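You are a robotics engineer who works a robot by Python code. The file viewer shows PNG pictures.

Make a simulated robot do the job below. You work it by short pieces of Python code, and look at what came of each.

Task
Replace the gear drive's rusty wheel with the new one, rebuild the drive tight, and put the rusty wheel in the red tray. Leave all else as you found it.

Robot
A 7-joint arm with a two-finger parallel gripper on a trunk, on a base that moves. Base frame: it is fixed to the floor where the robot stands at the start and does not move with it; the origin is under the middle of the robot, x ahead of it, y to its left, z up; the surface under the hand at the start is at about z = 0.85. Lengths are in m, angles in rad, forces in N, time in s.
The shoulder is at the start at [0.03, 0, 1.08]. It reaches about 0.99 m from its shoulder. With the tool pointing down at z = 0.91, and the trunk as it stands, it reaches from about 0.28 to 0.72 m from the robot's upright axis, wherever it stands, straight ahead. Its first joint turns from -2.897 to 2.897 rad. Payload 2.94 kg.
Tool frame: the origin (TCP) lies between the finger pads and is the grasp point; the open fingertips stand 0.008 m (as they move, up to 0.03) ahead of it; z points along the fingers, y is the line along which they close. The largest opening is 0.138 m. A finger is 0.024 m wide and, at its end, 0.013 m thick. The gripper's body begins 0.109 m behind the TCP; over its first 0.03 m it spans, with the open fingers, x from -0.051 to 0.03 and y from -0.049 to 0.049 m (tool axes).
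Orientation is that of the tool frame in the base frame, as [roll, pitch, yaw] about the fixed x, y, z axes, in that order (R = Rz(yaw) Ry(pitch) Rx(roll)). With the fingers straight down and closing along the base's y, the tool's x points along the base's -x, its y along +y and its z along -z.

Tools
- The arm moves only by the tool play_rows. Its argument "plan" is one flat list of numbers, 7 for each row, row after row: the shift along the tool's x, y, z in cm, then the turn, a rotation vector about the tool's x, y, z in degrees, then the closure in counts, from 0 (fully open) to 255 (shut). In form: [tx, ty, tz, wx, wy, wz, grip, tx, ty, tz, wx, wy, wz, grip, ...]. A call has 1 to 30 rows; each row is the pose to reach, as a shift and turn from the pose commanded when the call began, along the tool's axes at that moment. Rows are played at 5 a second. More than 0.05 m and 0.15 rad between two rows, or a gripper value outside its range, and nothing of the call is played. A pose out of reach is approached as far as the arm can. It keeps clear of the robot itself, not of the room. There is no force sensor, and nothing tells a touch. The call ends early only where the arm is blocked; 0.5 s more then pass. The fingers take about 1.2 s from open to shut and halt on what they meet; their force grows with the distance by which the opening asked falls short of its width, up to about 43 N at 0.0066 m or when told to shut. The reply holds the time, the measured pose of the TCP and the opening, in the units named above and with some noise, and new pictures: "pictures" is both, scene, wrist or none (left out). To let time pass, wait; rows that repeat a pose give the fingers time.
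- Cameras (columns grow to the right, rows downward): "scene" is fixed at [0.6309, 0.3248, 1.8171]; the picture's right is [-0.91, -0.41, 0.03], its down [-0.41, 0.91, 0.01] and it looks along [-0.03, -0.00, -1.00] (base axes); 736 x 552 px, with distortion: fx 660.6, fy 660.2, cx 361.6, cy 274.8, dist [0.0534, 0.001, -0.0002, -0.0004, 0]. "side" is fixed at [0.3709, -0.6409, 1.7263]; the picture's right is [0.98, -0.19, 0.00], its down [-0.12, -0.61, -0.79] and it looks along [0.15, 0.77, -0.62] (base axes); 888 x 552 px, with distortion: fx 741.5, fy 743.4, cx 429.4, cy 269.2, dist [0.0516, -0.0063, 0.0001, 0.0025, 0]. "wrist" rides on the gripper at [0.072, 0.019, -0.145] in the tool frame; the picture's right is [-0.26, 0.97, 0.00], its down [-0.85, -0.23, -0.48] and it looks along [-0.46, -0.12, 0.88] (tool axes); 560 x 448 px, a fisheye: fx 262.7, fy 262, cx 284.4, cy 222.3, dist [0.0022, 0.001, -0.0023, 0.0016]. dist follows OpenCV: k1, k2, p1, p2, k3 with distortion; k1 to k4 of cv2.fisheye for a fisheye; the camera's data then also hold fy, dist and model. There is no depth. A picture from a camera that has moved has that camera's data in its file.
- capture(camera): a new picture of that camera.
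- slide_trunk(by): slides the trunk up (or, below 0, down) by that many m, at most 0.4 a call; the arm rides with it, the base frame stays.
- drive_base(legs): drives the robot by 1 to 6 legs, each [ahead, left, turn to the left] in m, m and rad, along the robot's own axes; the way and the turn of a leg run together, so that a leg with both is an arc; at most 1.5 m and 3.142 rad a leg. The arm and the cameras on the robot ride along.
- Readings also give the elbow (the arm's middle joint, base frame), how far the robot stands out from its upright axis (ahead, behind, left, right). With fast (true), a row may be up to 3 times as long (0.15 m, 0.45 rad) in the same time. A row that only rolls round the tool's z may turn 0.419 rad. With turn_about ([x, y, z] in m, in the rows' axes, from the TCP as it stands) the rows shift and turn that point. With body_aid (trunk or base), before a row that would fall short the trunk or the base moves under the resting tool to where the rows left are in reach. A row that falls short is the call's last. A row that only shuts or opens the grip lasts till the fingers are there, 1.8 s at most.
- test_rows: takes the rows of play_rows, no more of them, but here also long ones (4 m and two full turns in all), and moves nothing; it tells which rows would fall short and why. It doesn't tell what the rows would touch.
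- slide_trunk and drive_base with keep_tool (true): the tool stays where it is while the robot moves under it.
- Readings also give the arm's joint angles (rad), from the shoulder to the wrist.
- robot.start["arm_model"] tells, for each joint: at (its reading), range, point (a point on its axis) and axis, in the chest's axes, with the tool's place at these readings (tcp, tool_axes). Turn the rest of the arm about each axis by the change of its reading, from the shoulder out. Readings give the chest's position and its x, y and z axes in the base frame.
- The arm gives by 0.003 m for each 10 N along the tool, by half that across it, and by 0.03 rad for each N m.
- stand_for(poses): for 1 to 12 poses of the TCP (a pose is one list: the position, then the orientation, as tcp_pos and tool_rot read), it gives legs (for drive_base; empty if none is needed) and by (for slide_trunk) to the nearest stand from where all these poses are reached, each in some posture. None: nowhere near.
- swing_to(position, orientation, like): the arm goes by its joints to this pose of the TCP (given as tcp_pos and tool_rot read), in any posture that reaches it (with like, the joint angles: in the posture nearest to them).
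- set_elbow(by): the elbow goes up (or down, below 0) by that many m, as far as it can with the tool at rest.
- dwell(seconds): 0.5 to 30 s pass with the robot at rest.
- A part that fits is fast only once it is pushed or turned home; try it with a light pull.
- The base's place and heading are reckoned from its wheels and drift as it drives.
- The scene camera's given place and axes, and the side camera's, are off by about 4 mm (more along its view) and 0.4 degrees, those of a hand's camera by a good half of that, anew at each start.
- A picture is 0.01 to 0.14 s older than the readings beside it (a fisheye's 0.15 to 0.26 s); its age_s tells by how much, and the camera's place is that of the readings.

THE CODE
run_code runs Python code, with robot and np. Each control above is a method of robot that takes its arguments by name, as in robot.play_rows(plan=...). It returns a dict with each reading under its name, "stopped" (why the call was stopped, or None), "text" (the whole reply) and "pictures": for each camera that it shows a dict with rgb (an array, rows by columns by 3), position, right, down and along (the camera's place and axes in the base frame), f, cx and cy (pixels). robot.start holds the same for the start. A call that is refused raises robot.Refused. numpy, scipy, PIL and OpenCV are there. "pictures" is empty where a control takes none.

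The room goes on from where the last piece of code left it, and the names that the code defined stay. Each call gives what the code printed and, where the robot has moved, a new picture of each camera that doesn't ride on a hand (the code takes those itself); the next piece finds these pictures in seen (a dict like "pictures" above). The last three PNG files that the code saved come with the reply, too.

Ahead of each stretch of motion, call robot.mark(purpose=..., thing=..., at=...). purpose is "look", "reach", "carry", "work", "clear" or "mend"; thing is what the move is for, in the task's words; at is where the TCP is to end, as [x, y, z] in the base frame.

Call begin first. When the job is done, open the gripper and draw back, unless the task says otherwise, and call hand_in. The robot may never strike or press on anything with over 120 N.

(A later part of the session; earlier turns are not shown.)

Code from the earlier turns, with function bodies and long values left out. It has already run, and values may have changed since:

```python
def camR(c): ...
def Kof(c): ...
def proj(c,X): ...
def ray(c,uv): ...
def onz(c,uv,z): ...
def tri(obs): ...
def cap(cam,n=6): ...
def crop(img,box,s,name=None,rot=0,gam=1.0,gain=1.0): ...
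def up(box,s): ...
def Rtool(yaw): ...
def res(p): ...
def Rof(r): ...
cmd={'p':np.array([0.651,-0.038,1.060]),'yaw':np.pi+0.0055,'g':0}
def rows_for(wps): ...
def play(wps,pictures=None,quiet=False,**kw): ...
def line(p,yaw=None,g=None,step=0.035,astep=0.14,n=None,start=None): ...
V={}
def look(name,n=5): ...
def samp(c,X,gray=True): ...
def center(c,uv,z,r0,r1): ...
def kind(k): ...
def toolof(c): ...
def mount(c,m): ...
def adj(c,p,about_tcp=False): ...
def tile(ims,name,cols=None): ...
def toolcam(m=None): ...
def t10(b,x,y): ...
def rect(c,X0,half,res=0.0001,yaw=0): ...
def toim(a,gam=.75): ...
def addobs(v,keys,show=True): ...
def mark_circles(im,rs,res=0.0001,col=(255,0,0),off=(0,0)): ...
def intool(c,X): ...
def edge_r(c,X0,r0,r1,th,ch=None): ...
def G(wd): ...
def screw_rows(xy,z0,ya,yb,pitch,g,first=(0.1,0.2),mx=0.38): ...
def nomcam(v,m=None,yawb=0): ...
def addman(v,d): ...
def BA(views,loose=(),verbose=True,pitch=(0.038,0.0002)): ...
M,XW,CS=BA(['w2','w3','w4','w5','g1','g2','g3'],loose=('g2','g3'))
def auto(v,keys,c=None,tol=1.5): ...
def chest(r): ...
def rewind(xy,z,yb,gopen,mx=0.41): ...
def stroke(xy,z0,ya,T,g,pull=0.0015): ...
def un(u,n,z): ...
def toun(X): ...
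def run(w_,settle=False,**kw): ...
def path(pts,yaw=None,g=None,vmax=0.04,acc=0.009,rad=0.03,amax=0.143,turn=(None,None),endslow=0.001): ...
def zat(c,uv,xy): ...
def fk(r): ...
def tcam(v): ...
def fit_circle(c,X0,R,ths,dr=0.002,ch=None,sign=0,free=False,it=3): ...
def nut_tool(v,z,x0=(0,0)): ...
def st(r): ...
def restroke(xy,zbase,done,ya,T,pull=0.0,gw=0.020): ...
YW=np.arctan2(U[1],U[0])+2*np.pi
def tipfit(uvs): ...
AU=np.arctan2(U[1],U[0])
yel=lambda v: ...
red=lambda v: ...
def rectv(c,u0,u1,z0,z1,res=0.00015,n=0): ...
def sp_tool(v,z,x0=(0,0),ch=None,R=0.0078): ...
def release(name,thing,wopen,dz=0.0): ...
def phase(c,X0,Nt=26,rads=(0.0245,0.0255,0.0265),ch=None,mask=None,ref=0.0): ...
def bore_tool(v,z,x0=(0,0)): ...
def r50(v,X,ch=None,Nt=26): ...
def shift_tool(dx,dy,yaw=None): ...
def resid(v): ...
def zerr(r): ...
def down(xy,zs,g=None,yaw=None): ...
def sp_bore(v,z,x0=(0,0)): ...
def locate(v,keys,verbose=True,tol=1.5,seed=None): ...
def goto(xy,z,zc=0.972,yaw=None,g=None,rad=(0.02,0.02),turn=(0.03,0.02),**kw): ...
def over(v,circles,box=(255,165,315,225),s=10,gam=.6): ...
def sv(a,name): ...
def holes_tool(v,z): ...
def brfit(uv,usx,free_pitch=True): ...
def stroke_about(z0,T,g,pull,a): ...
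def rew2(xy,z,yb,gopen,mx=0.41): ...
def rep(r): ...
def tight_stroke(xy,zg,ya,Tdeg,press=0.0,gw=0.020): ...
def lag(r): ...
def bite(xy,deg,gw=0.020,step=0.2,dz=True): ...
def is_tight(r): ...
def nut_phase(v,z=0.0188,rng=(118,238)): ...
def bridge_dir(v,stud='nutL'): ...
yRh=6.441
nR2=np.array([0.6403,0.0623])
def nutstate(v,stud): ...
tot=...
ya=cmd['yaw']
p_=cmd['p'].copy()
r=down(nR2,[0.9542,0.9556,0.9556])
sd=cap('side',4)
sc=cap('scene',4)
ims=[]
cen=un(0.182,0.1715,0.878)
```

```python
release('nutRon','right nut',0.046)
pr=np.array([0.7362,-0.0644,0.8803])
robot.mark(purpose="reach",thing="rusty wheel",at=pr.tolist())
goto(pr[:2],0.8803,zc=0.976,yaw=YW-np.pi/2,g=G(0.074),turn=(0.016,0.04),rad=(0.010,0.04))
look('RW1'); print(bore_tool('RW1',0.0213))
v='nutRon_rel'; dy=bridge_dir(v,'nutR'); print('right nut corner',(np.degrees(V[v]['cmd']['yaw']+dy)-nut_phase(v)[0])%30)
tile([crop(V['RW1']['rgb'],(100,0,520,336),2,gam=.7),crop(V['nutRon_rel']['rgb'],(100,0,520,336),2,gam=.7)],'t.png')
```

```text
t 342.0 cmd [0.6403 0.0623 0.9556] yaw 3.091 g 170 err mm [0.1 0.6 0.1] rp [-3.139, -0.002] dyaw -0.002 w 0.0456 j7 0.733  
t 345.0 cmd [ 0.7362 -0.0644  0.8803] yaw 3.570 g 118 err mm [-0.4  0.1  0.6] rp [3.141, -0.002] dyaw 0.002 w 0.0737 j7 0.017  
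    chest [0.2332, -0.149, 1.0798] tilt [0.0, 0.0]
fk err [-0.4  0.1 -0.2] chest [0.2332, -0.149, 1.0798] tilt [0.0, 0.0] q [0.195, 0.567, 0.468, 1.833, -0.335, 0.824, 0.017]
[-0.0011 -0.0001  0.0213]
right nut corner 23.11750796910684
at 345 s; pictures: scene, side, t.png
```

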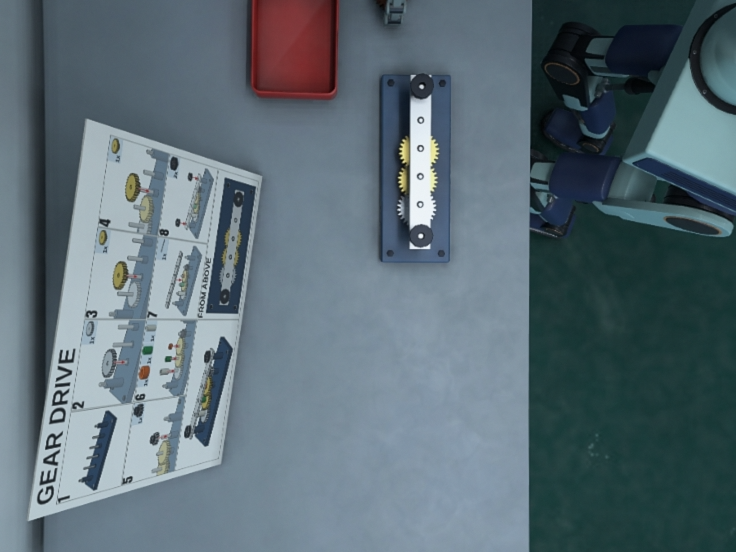

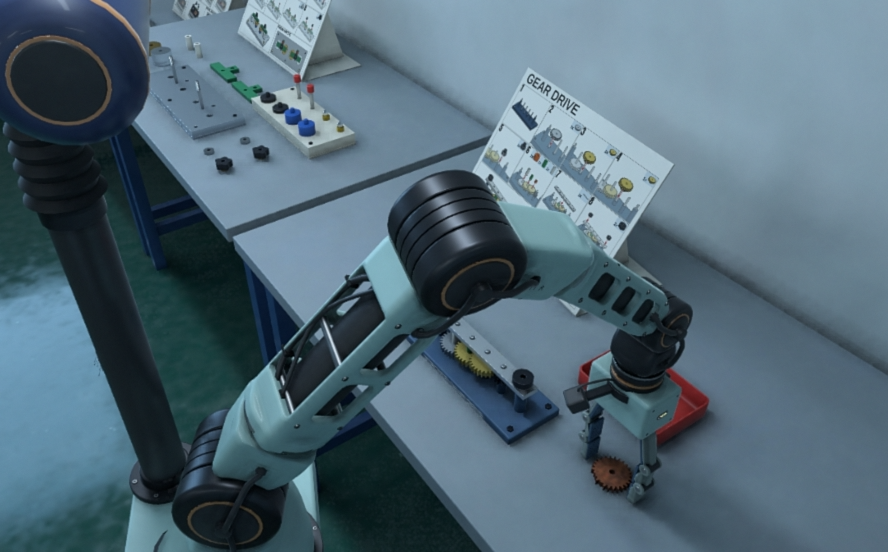

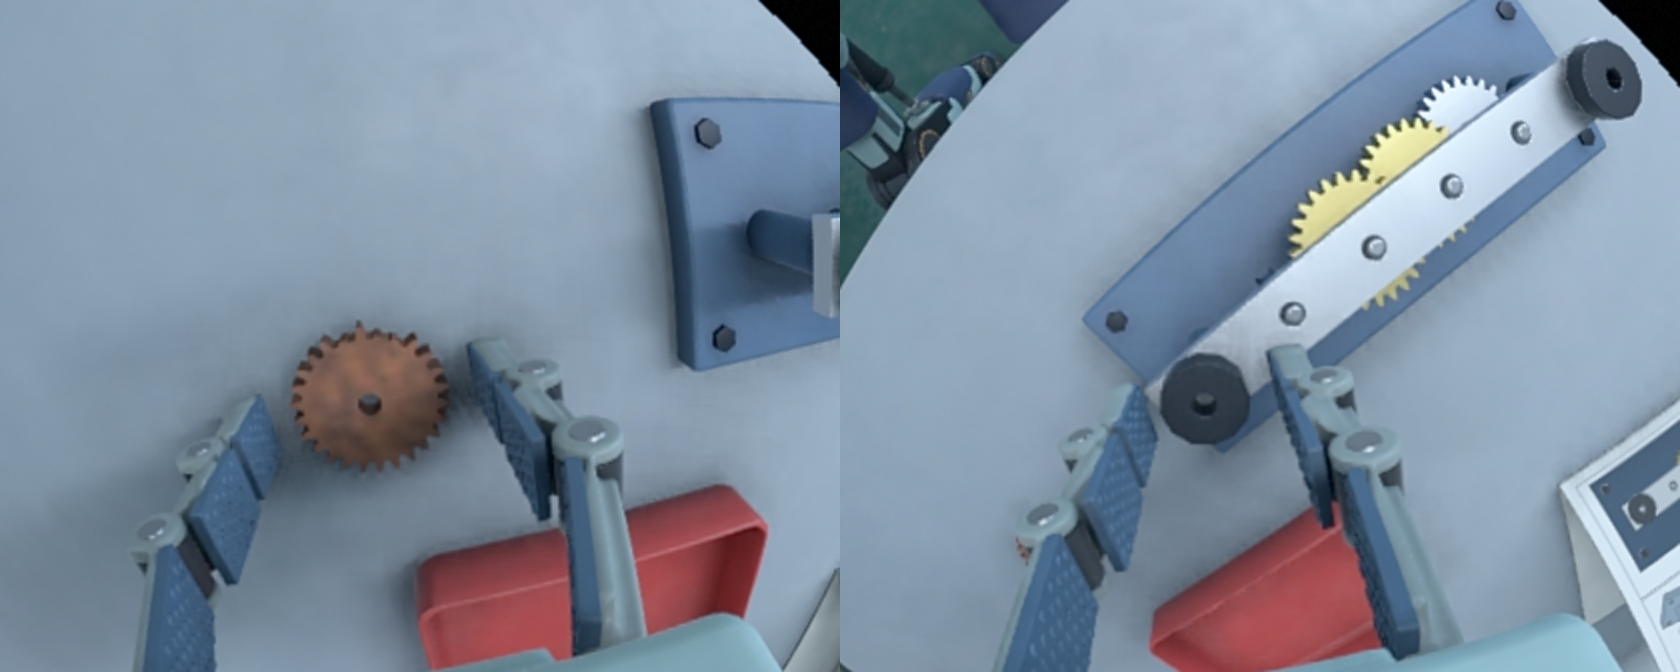

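```python
r=play([(cmd['p'],cmd['yaw'],G(0.047))])
assert 0.051<r['gripper_width']<0.058
tr=un(0.180,0.175,0.884)
robot.mark(purpose="carry",thing="rusty wheel",at=tr.tolist())
r=goto(tr[:2],0.8855,zc=0.948,rad=(0.028,0.028)); print('zerr',zerr(r))
look('RW2'); print(bore_tool('RW2',0.0213))
crop(V['RW2']['rgb'],(60,0,520,400),2,'t.png',gam=.7)
```

```text
t 345.8 cmd [ 0.7362 -0.0644  0.8803] yaw 3.570 g 168 err mm [-0.4  0.1  0.7] rp [3.141, -0.002] dyaw 0.002 w 0.0556 j7 0.017  
t 349.1 cmd [0.8325 0.0617 0.8855] yaw 3.570 g 168 err mm [ 0.9 -0.1 -0.2] rp [3.141, -0.002] dyaw 0.002 w 0.0556 j7 0.143  
    chest [0.2333, -0.1489, 1.0798] tilt [0.0001, 0.0]
fk err [-0.   0.4 -0.1] chest [0.2333, -0.1489, 1.0798] tilt [0.0001, 0.0] q [-0.098, 0.86, 0.433, 1.269, -0.365, 1.091, 0.143]
zerr -0.00015262505311763874
[-0.0001 -0.0001  0.0213]
at 349 s; pictures: scene, side, t.png
```

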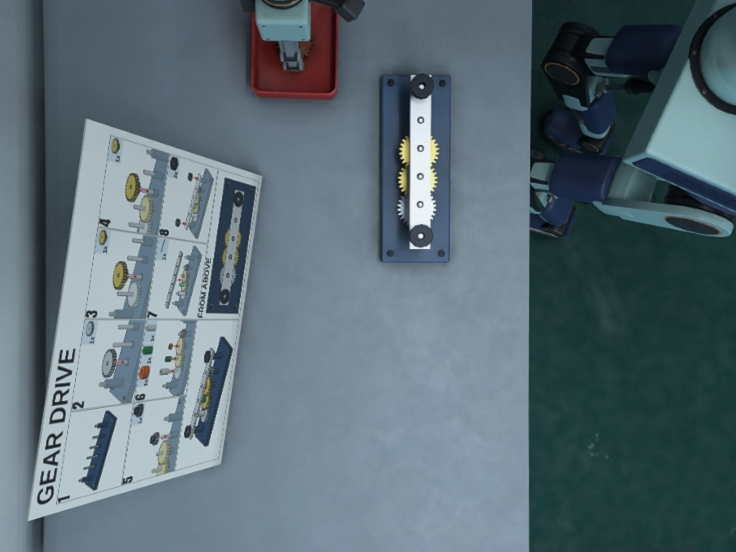

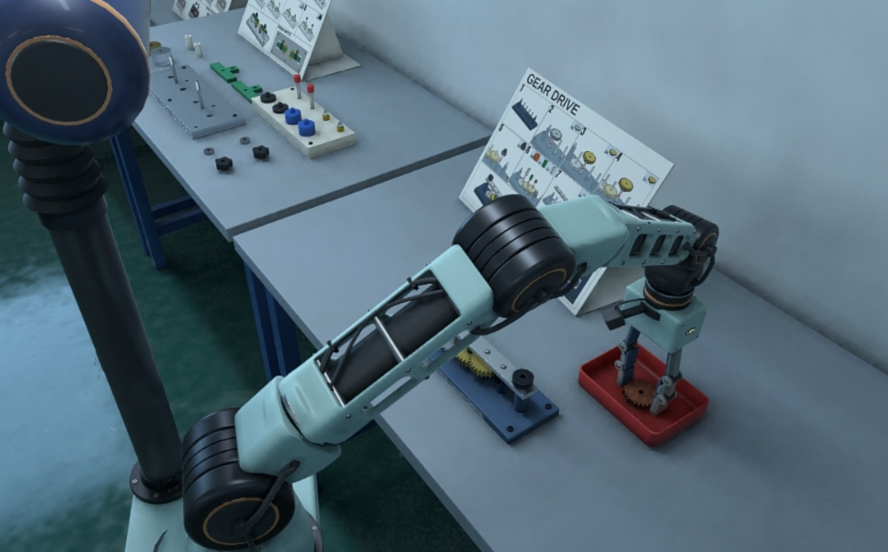

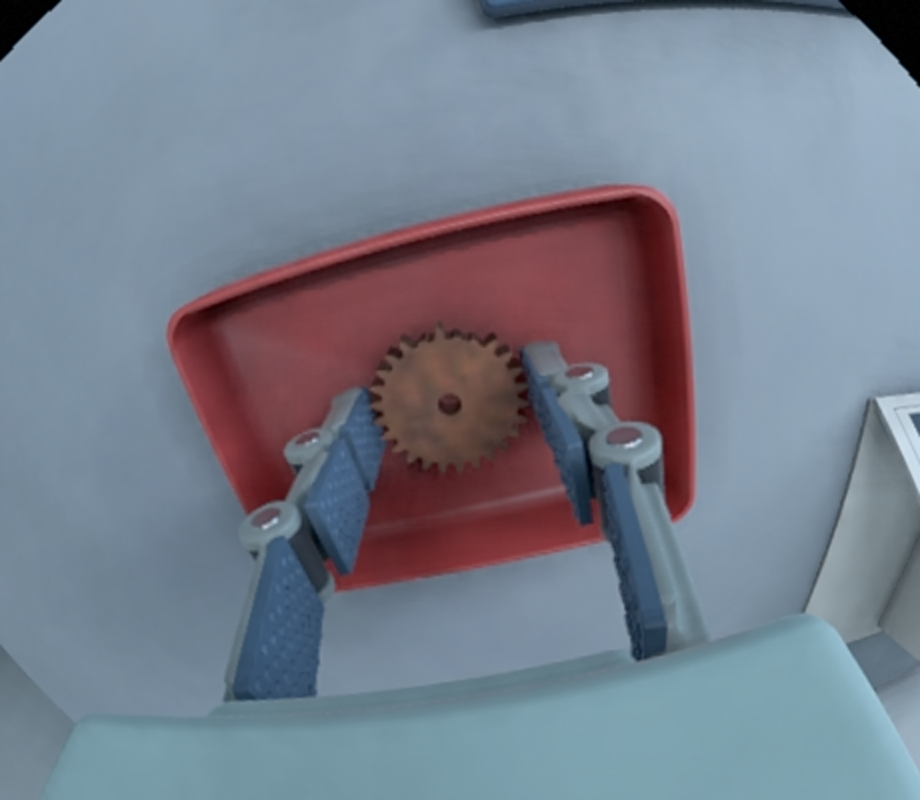

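```python
r=down(tr[:2],[0.8838,0.8826,0.8822])
```

```text
t 349.9 cmd [0.8325 0.0617 0.8822] yaw 3.570 g 168 err mm [0.9 0.  2.6] rp [3.141, -0.002] dyaw -0.000 w 0.0556 j7 0.143  
fk err [0.  0.7 1.9] chest [0.2328, -0.149, 1.0799] tilt [-0.0004, -0.0001] q [-0.098, 0.864, 0.433, 1.267, -0.365, 1.089, 0.143] zerr 2.2
at 350 s; pictures: scene, side
```

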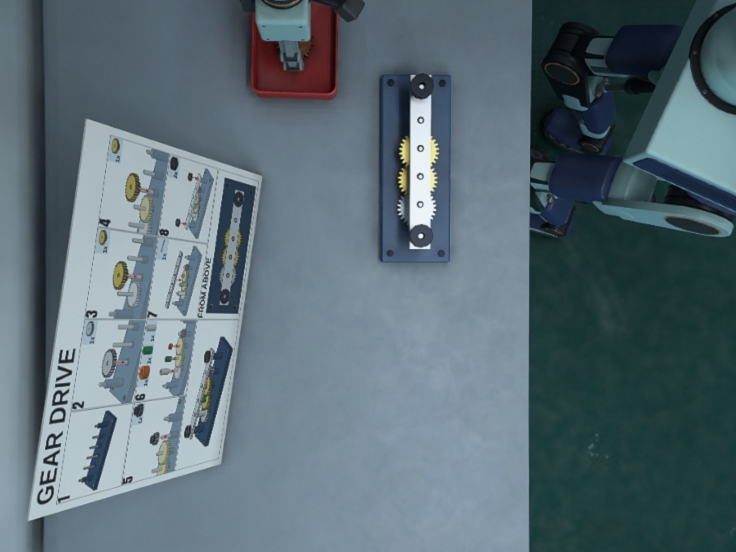

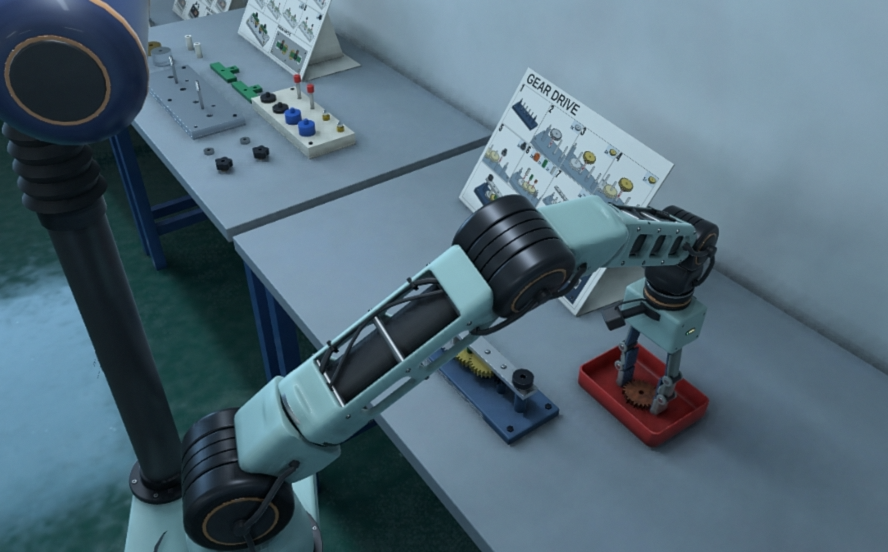

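```python
pe=np.array([0.70,-0.08,1.05])
robot.mark(purpose="clear",thing="rusty wheel",at=pe.tolist())
p_=cmd['p']+[0,0,0.002]
play([(p_,cmd['yaw'],cmd['g']),(p_,cmd['yaw'],G(0.074))])
w_=path([np.r_[p_[:2],0.99],pe],g=0,rad=0.05,turn=(0.07,0.02)); r=run(w_,settle=True)
look('END'); sc=cap('scene',6); sd=cap('side',6)
crop(V['END']['rgb'],(0,0,560,448),2,'w.png',gam=.8)
tile([crop(sc['rgb'],(360,55,480,280),4,gam=.8),crop(sd['rgb'],(390,270,730,495),4,gam=.8)],'t.png')
```

```text
t 350.6 cmd [0.8325 0.0617 0.8842] yaw 3.570 g 118 err mm [-0.8 -0.9 -2.7] rp [3.141, -0.004] dyaw -0.000 w 0.0735 j7 0.143  
t 353.5 cmd [ 0.7  -0.08  1.05] yaw 3.570 g 0 err mm [-0.8  0.1  0.1] rp [-3.14, 0.003] dyaw -0.000 w 0.1373 j7 -0.168  
    chest [0.2335, -0.1485, 1.0797] tilt [0.0001, 0.0]
at 354 s; pictures: scene, side, w.png
```

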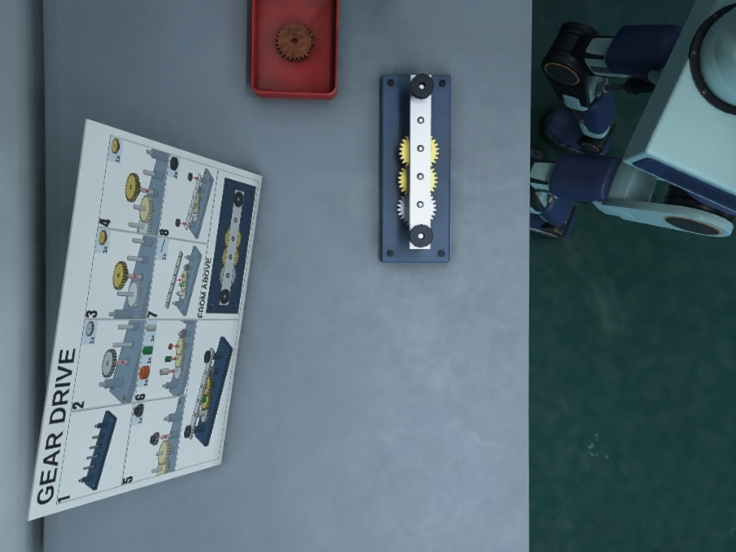

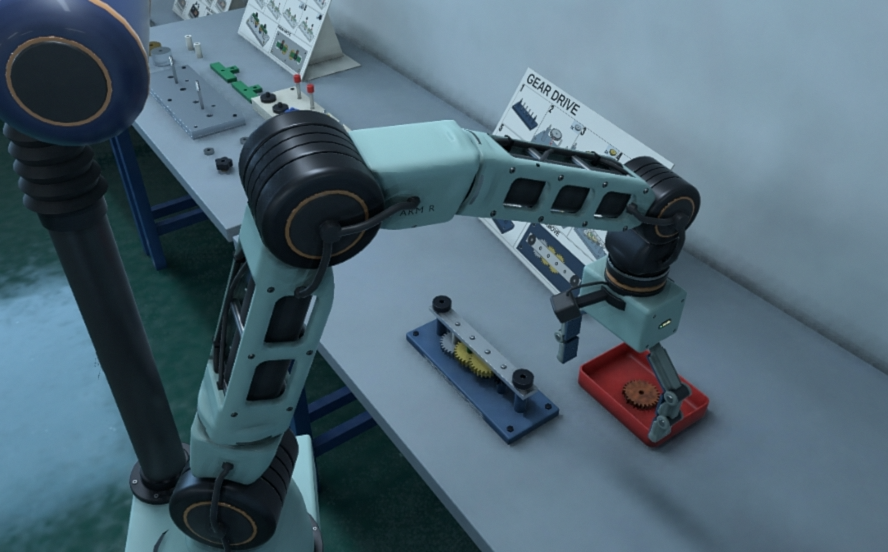

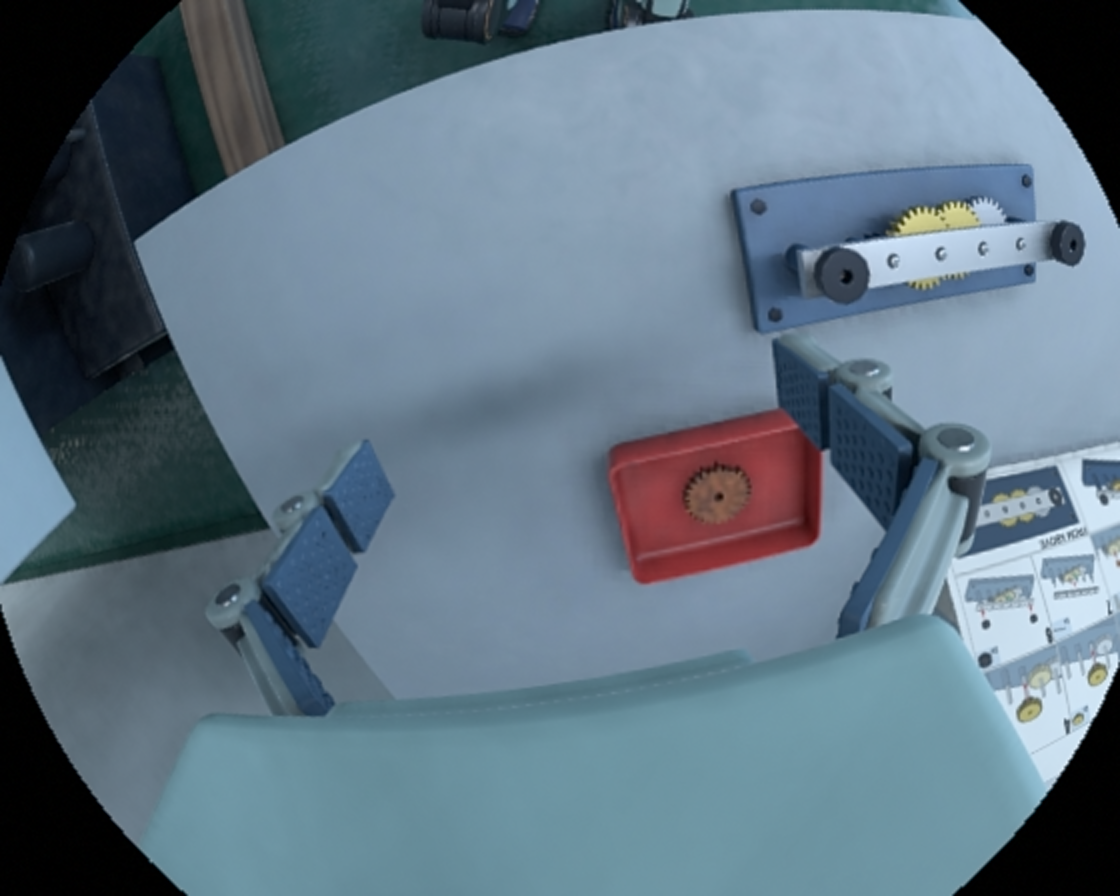

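```python
s0=robot.start['pictures']; print(s0.keys())
ims=[crop(s0['scene']['rgb'],(230,0,480,300),3,gam=.8),crop(sc['rgb'],(230,0,480,300),3,gam=.8)]
tile(ims,'a.png')
if 'side' in s0:
    tile([crop(s0['side']['rgb'],(395,280,575,455),5,gam=.7),crop(sd['rgb'],(395,280,575,455),5,gam=.7)],'b.png')
```

```text
dict_keys(['scene', 'wrist', 'side'])
at 354 s; pictures: a.png, b.png
```

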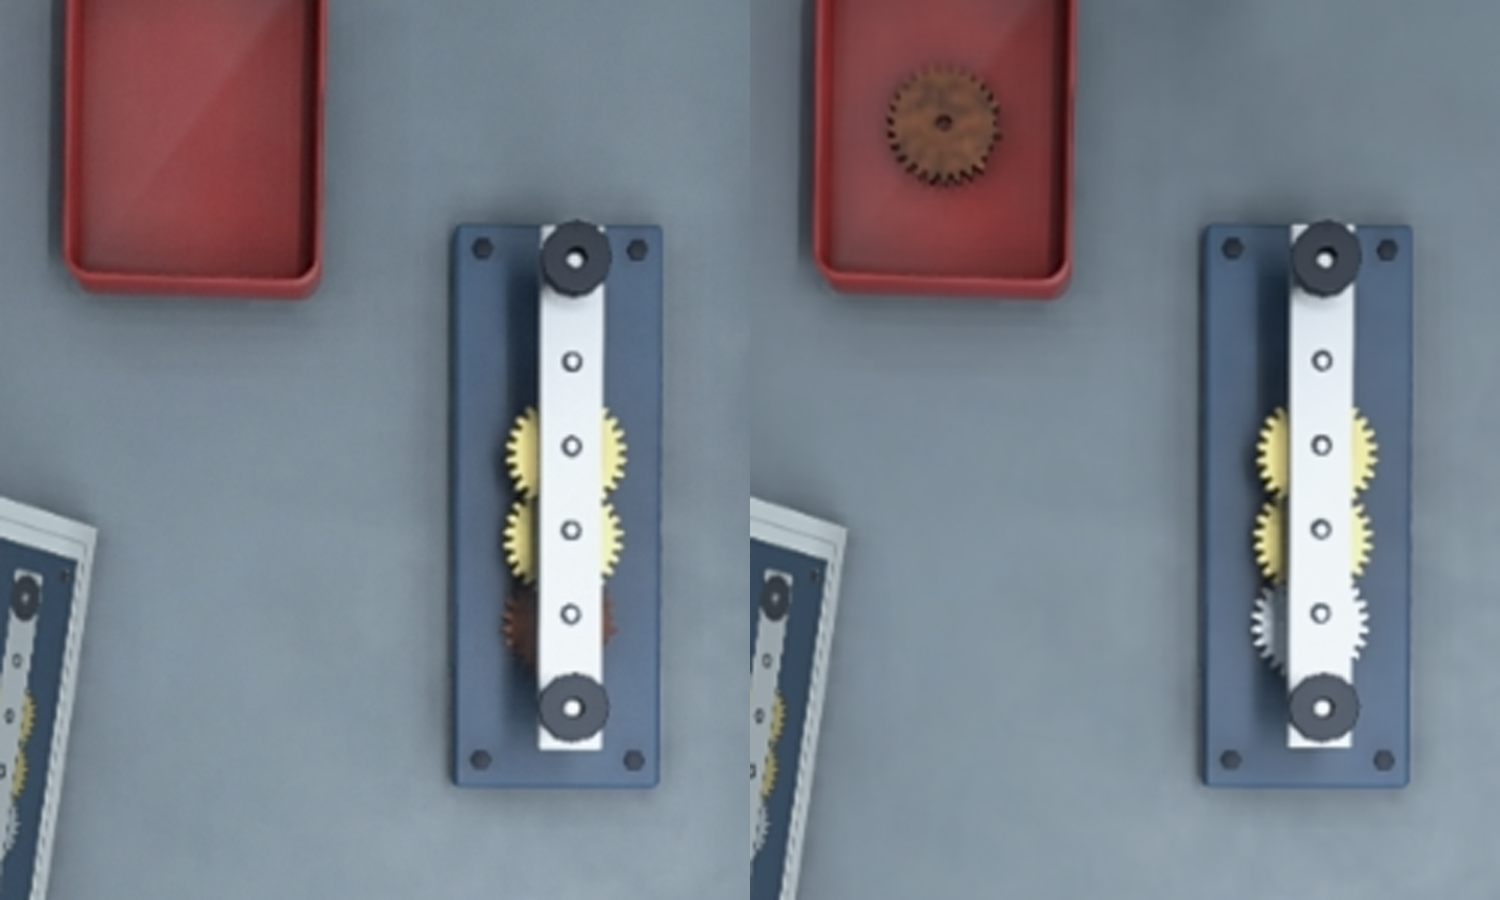

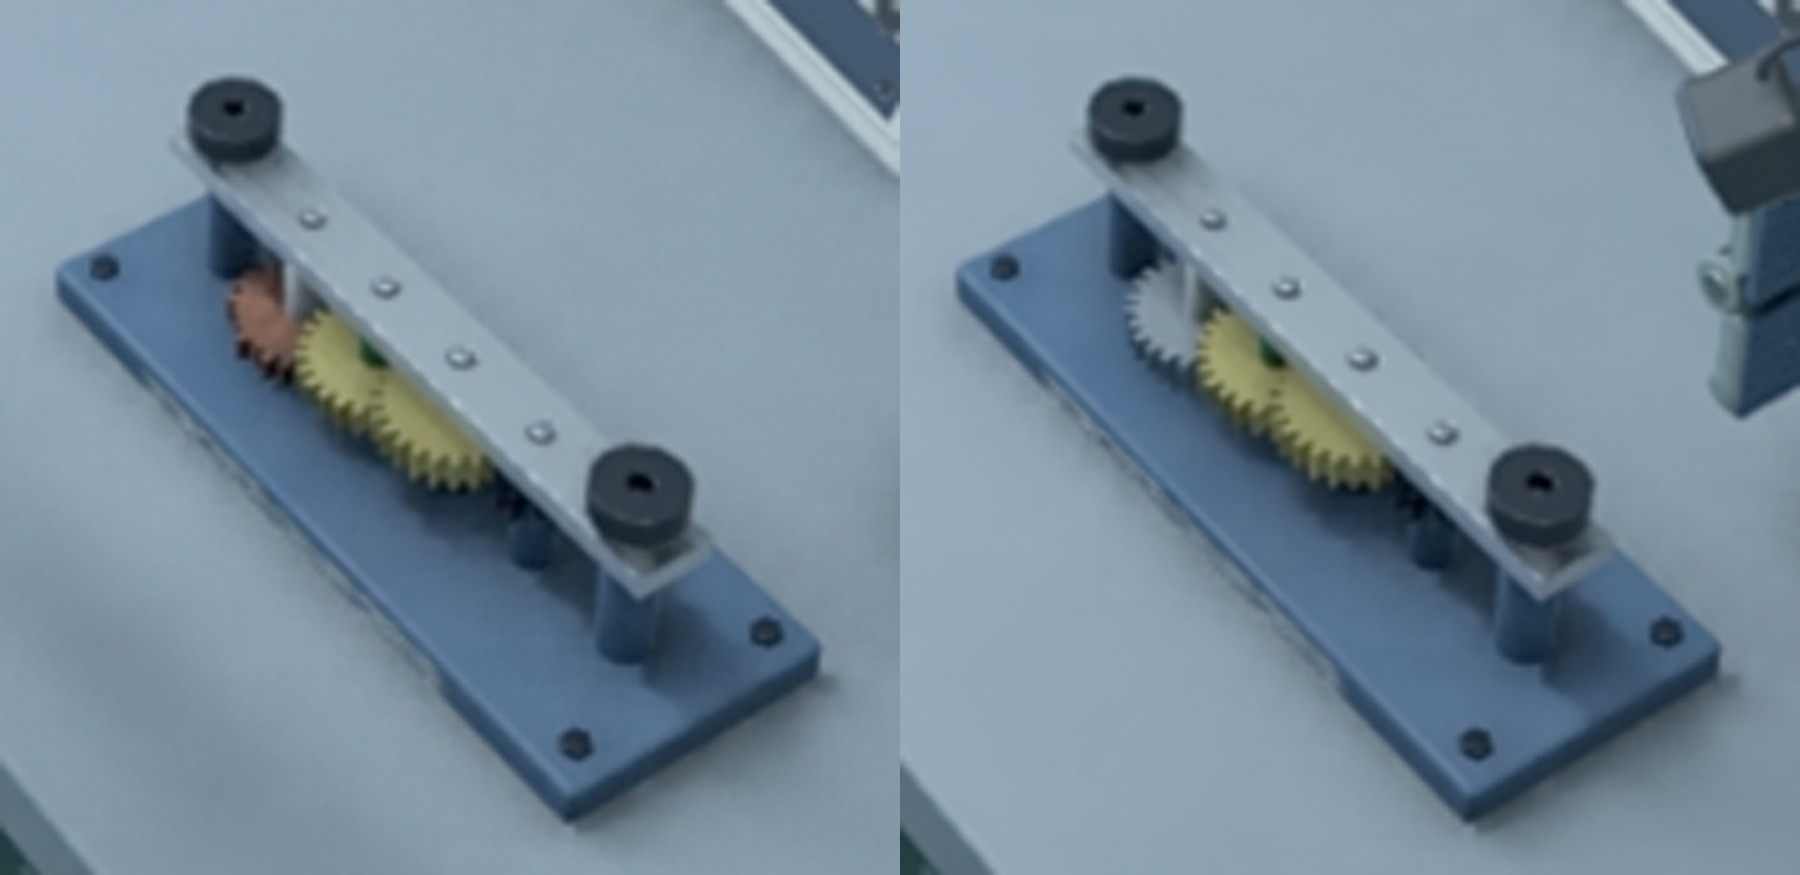

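Request:
hand_in()

```text
Handed in.
```

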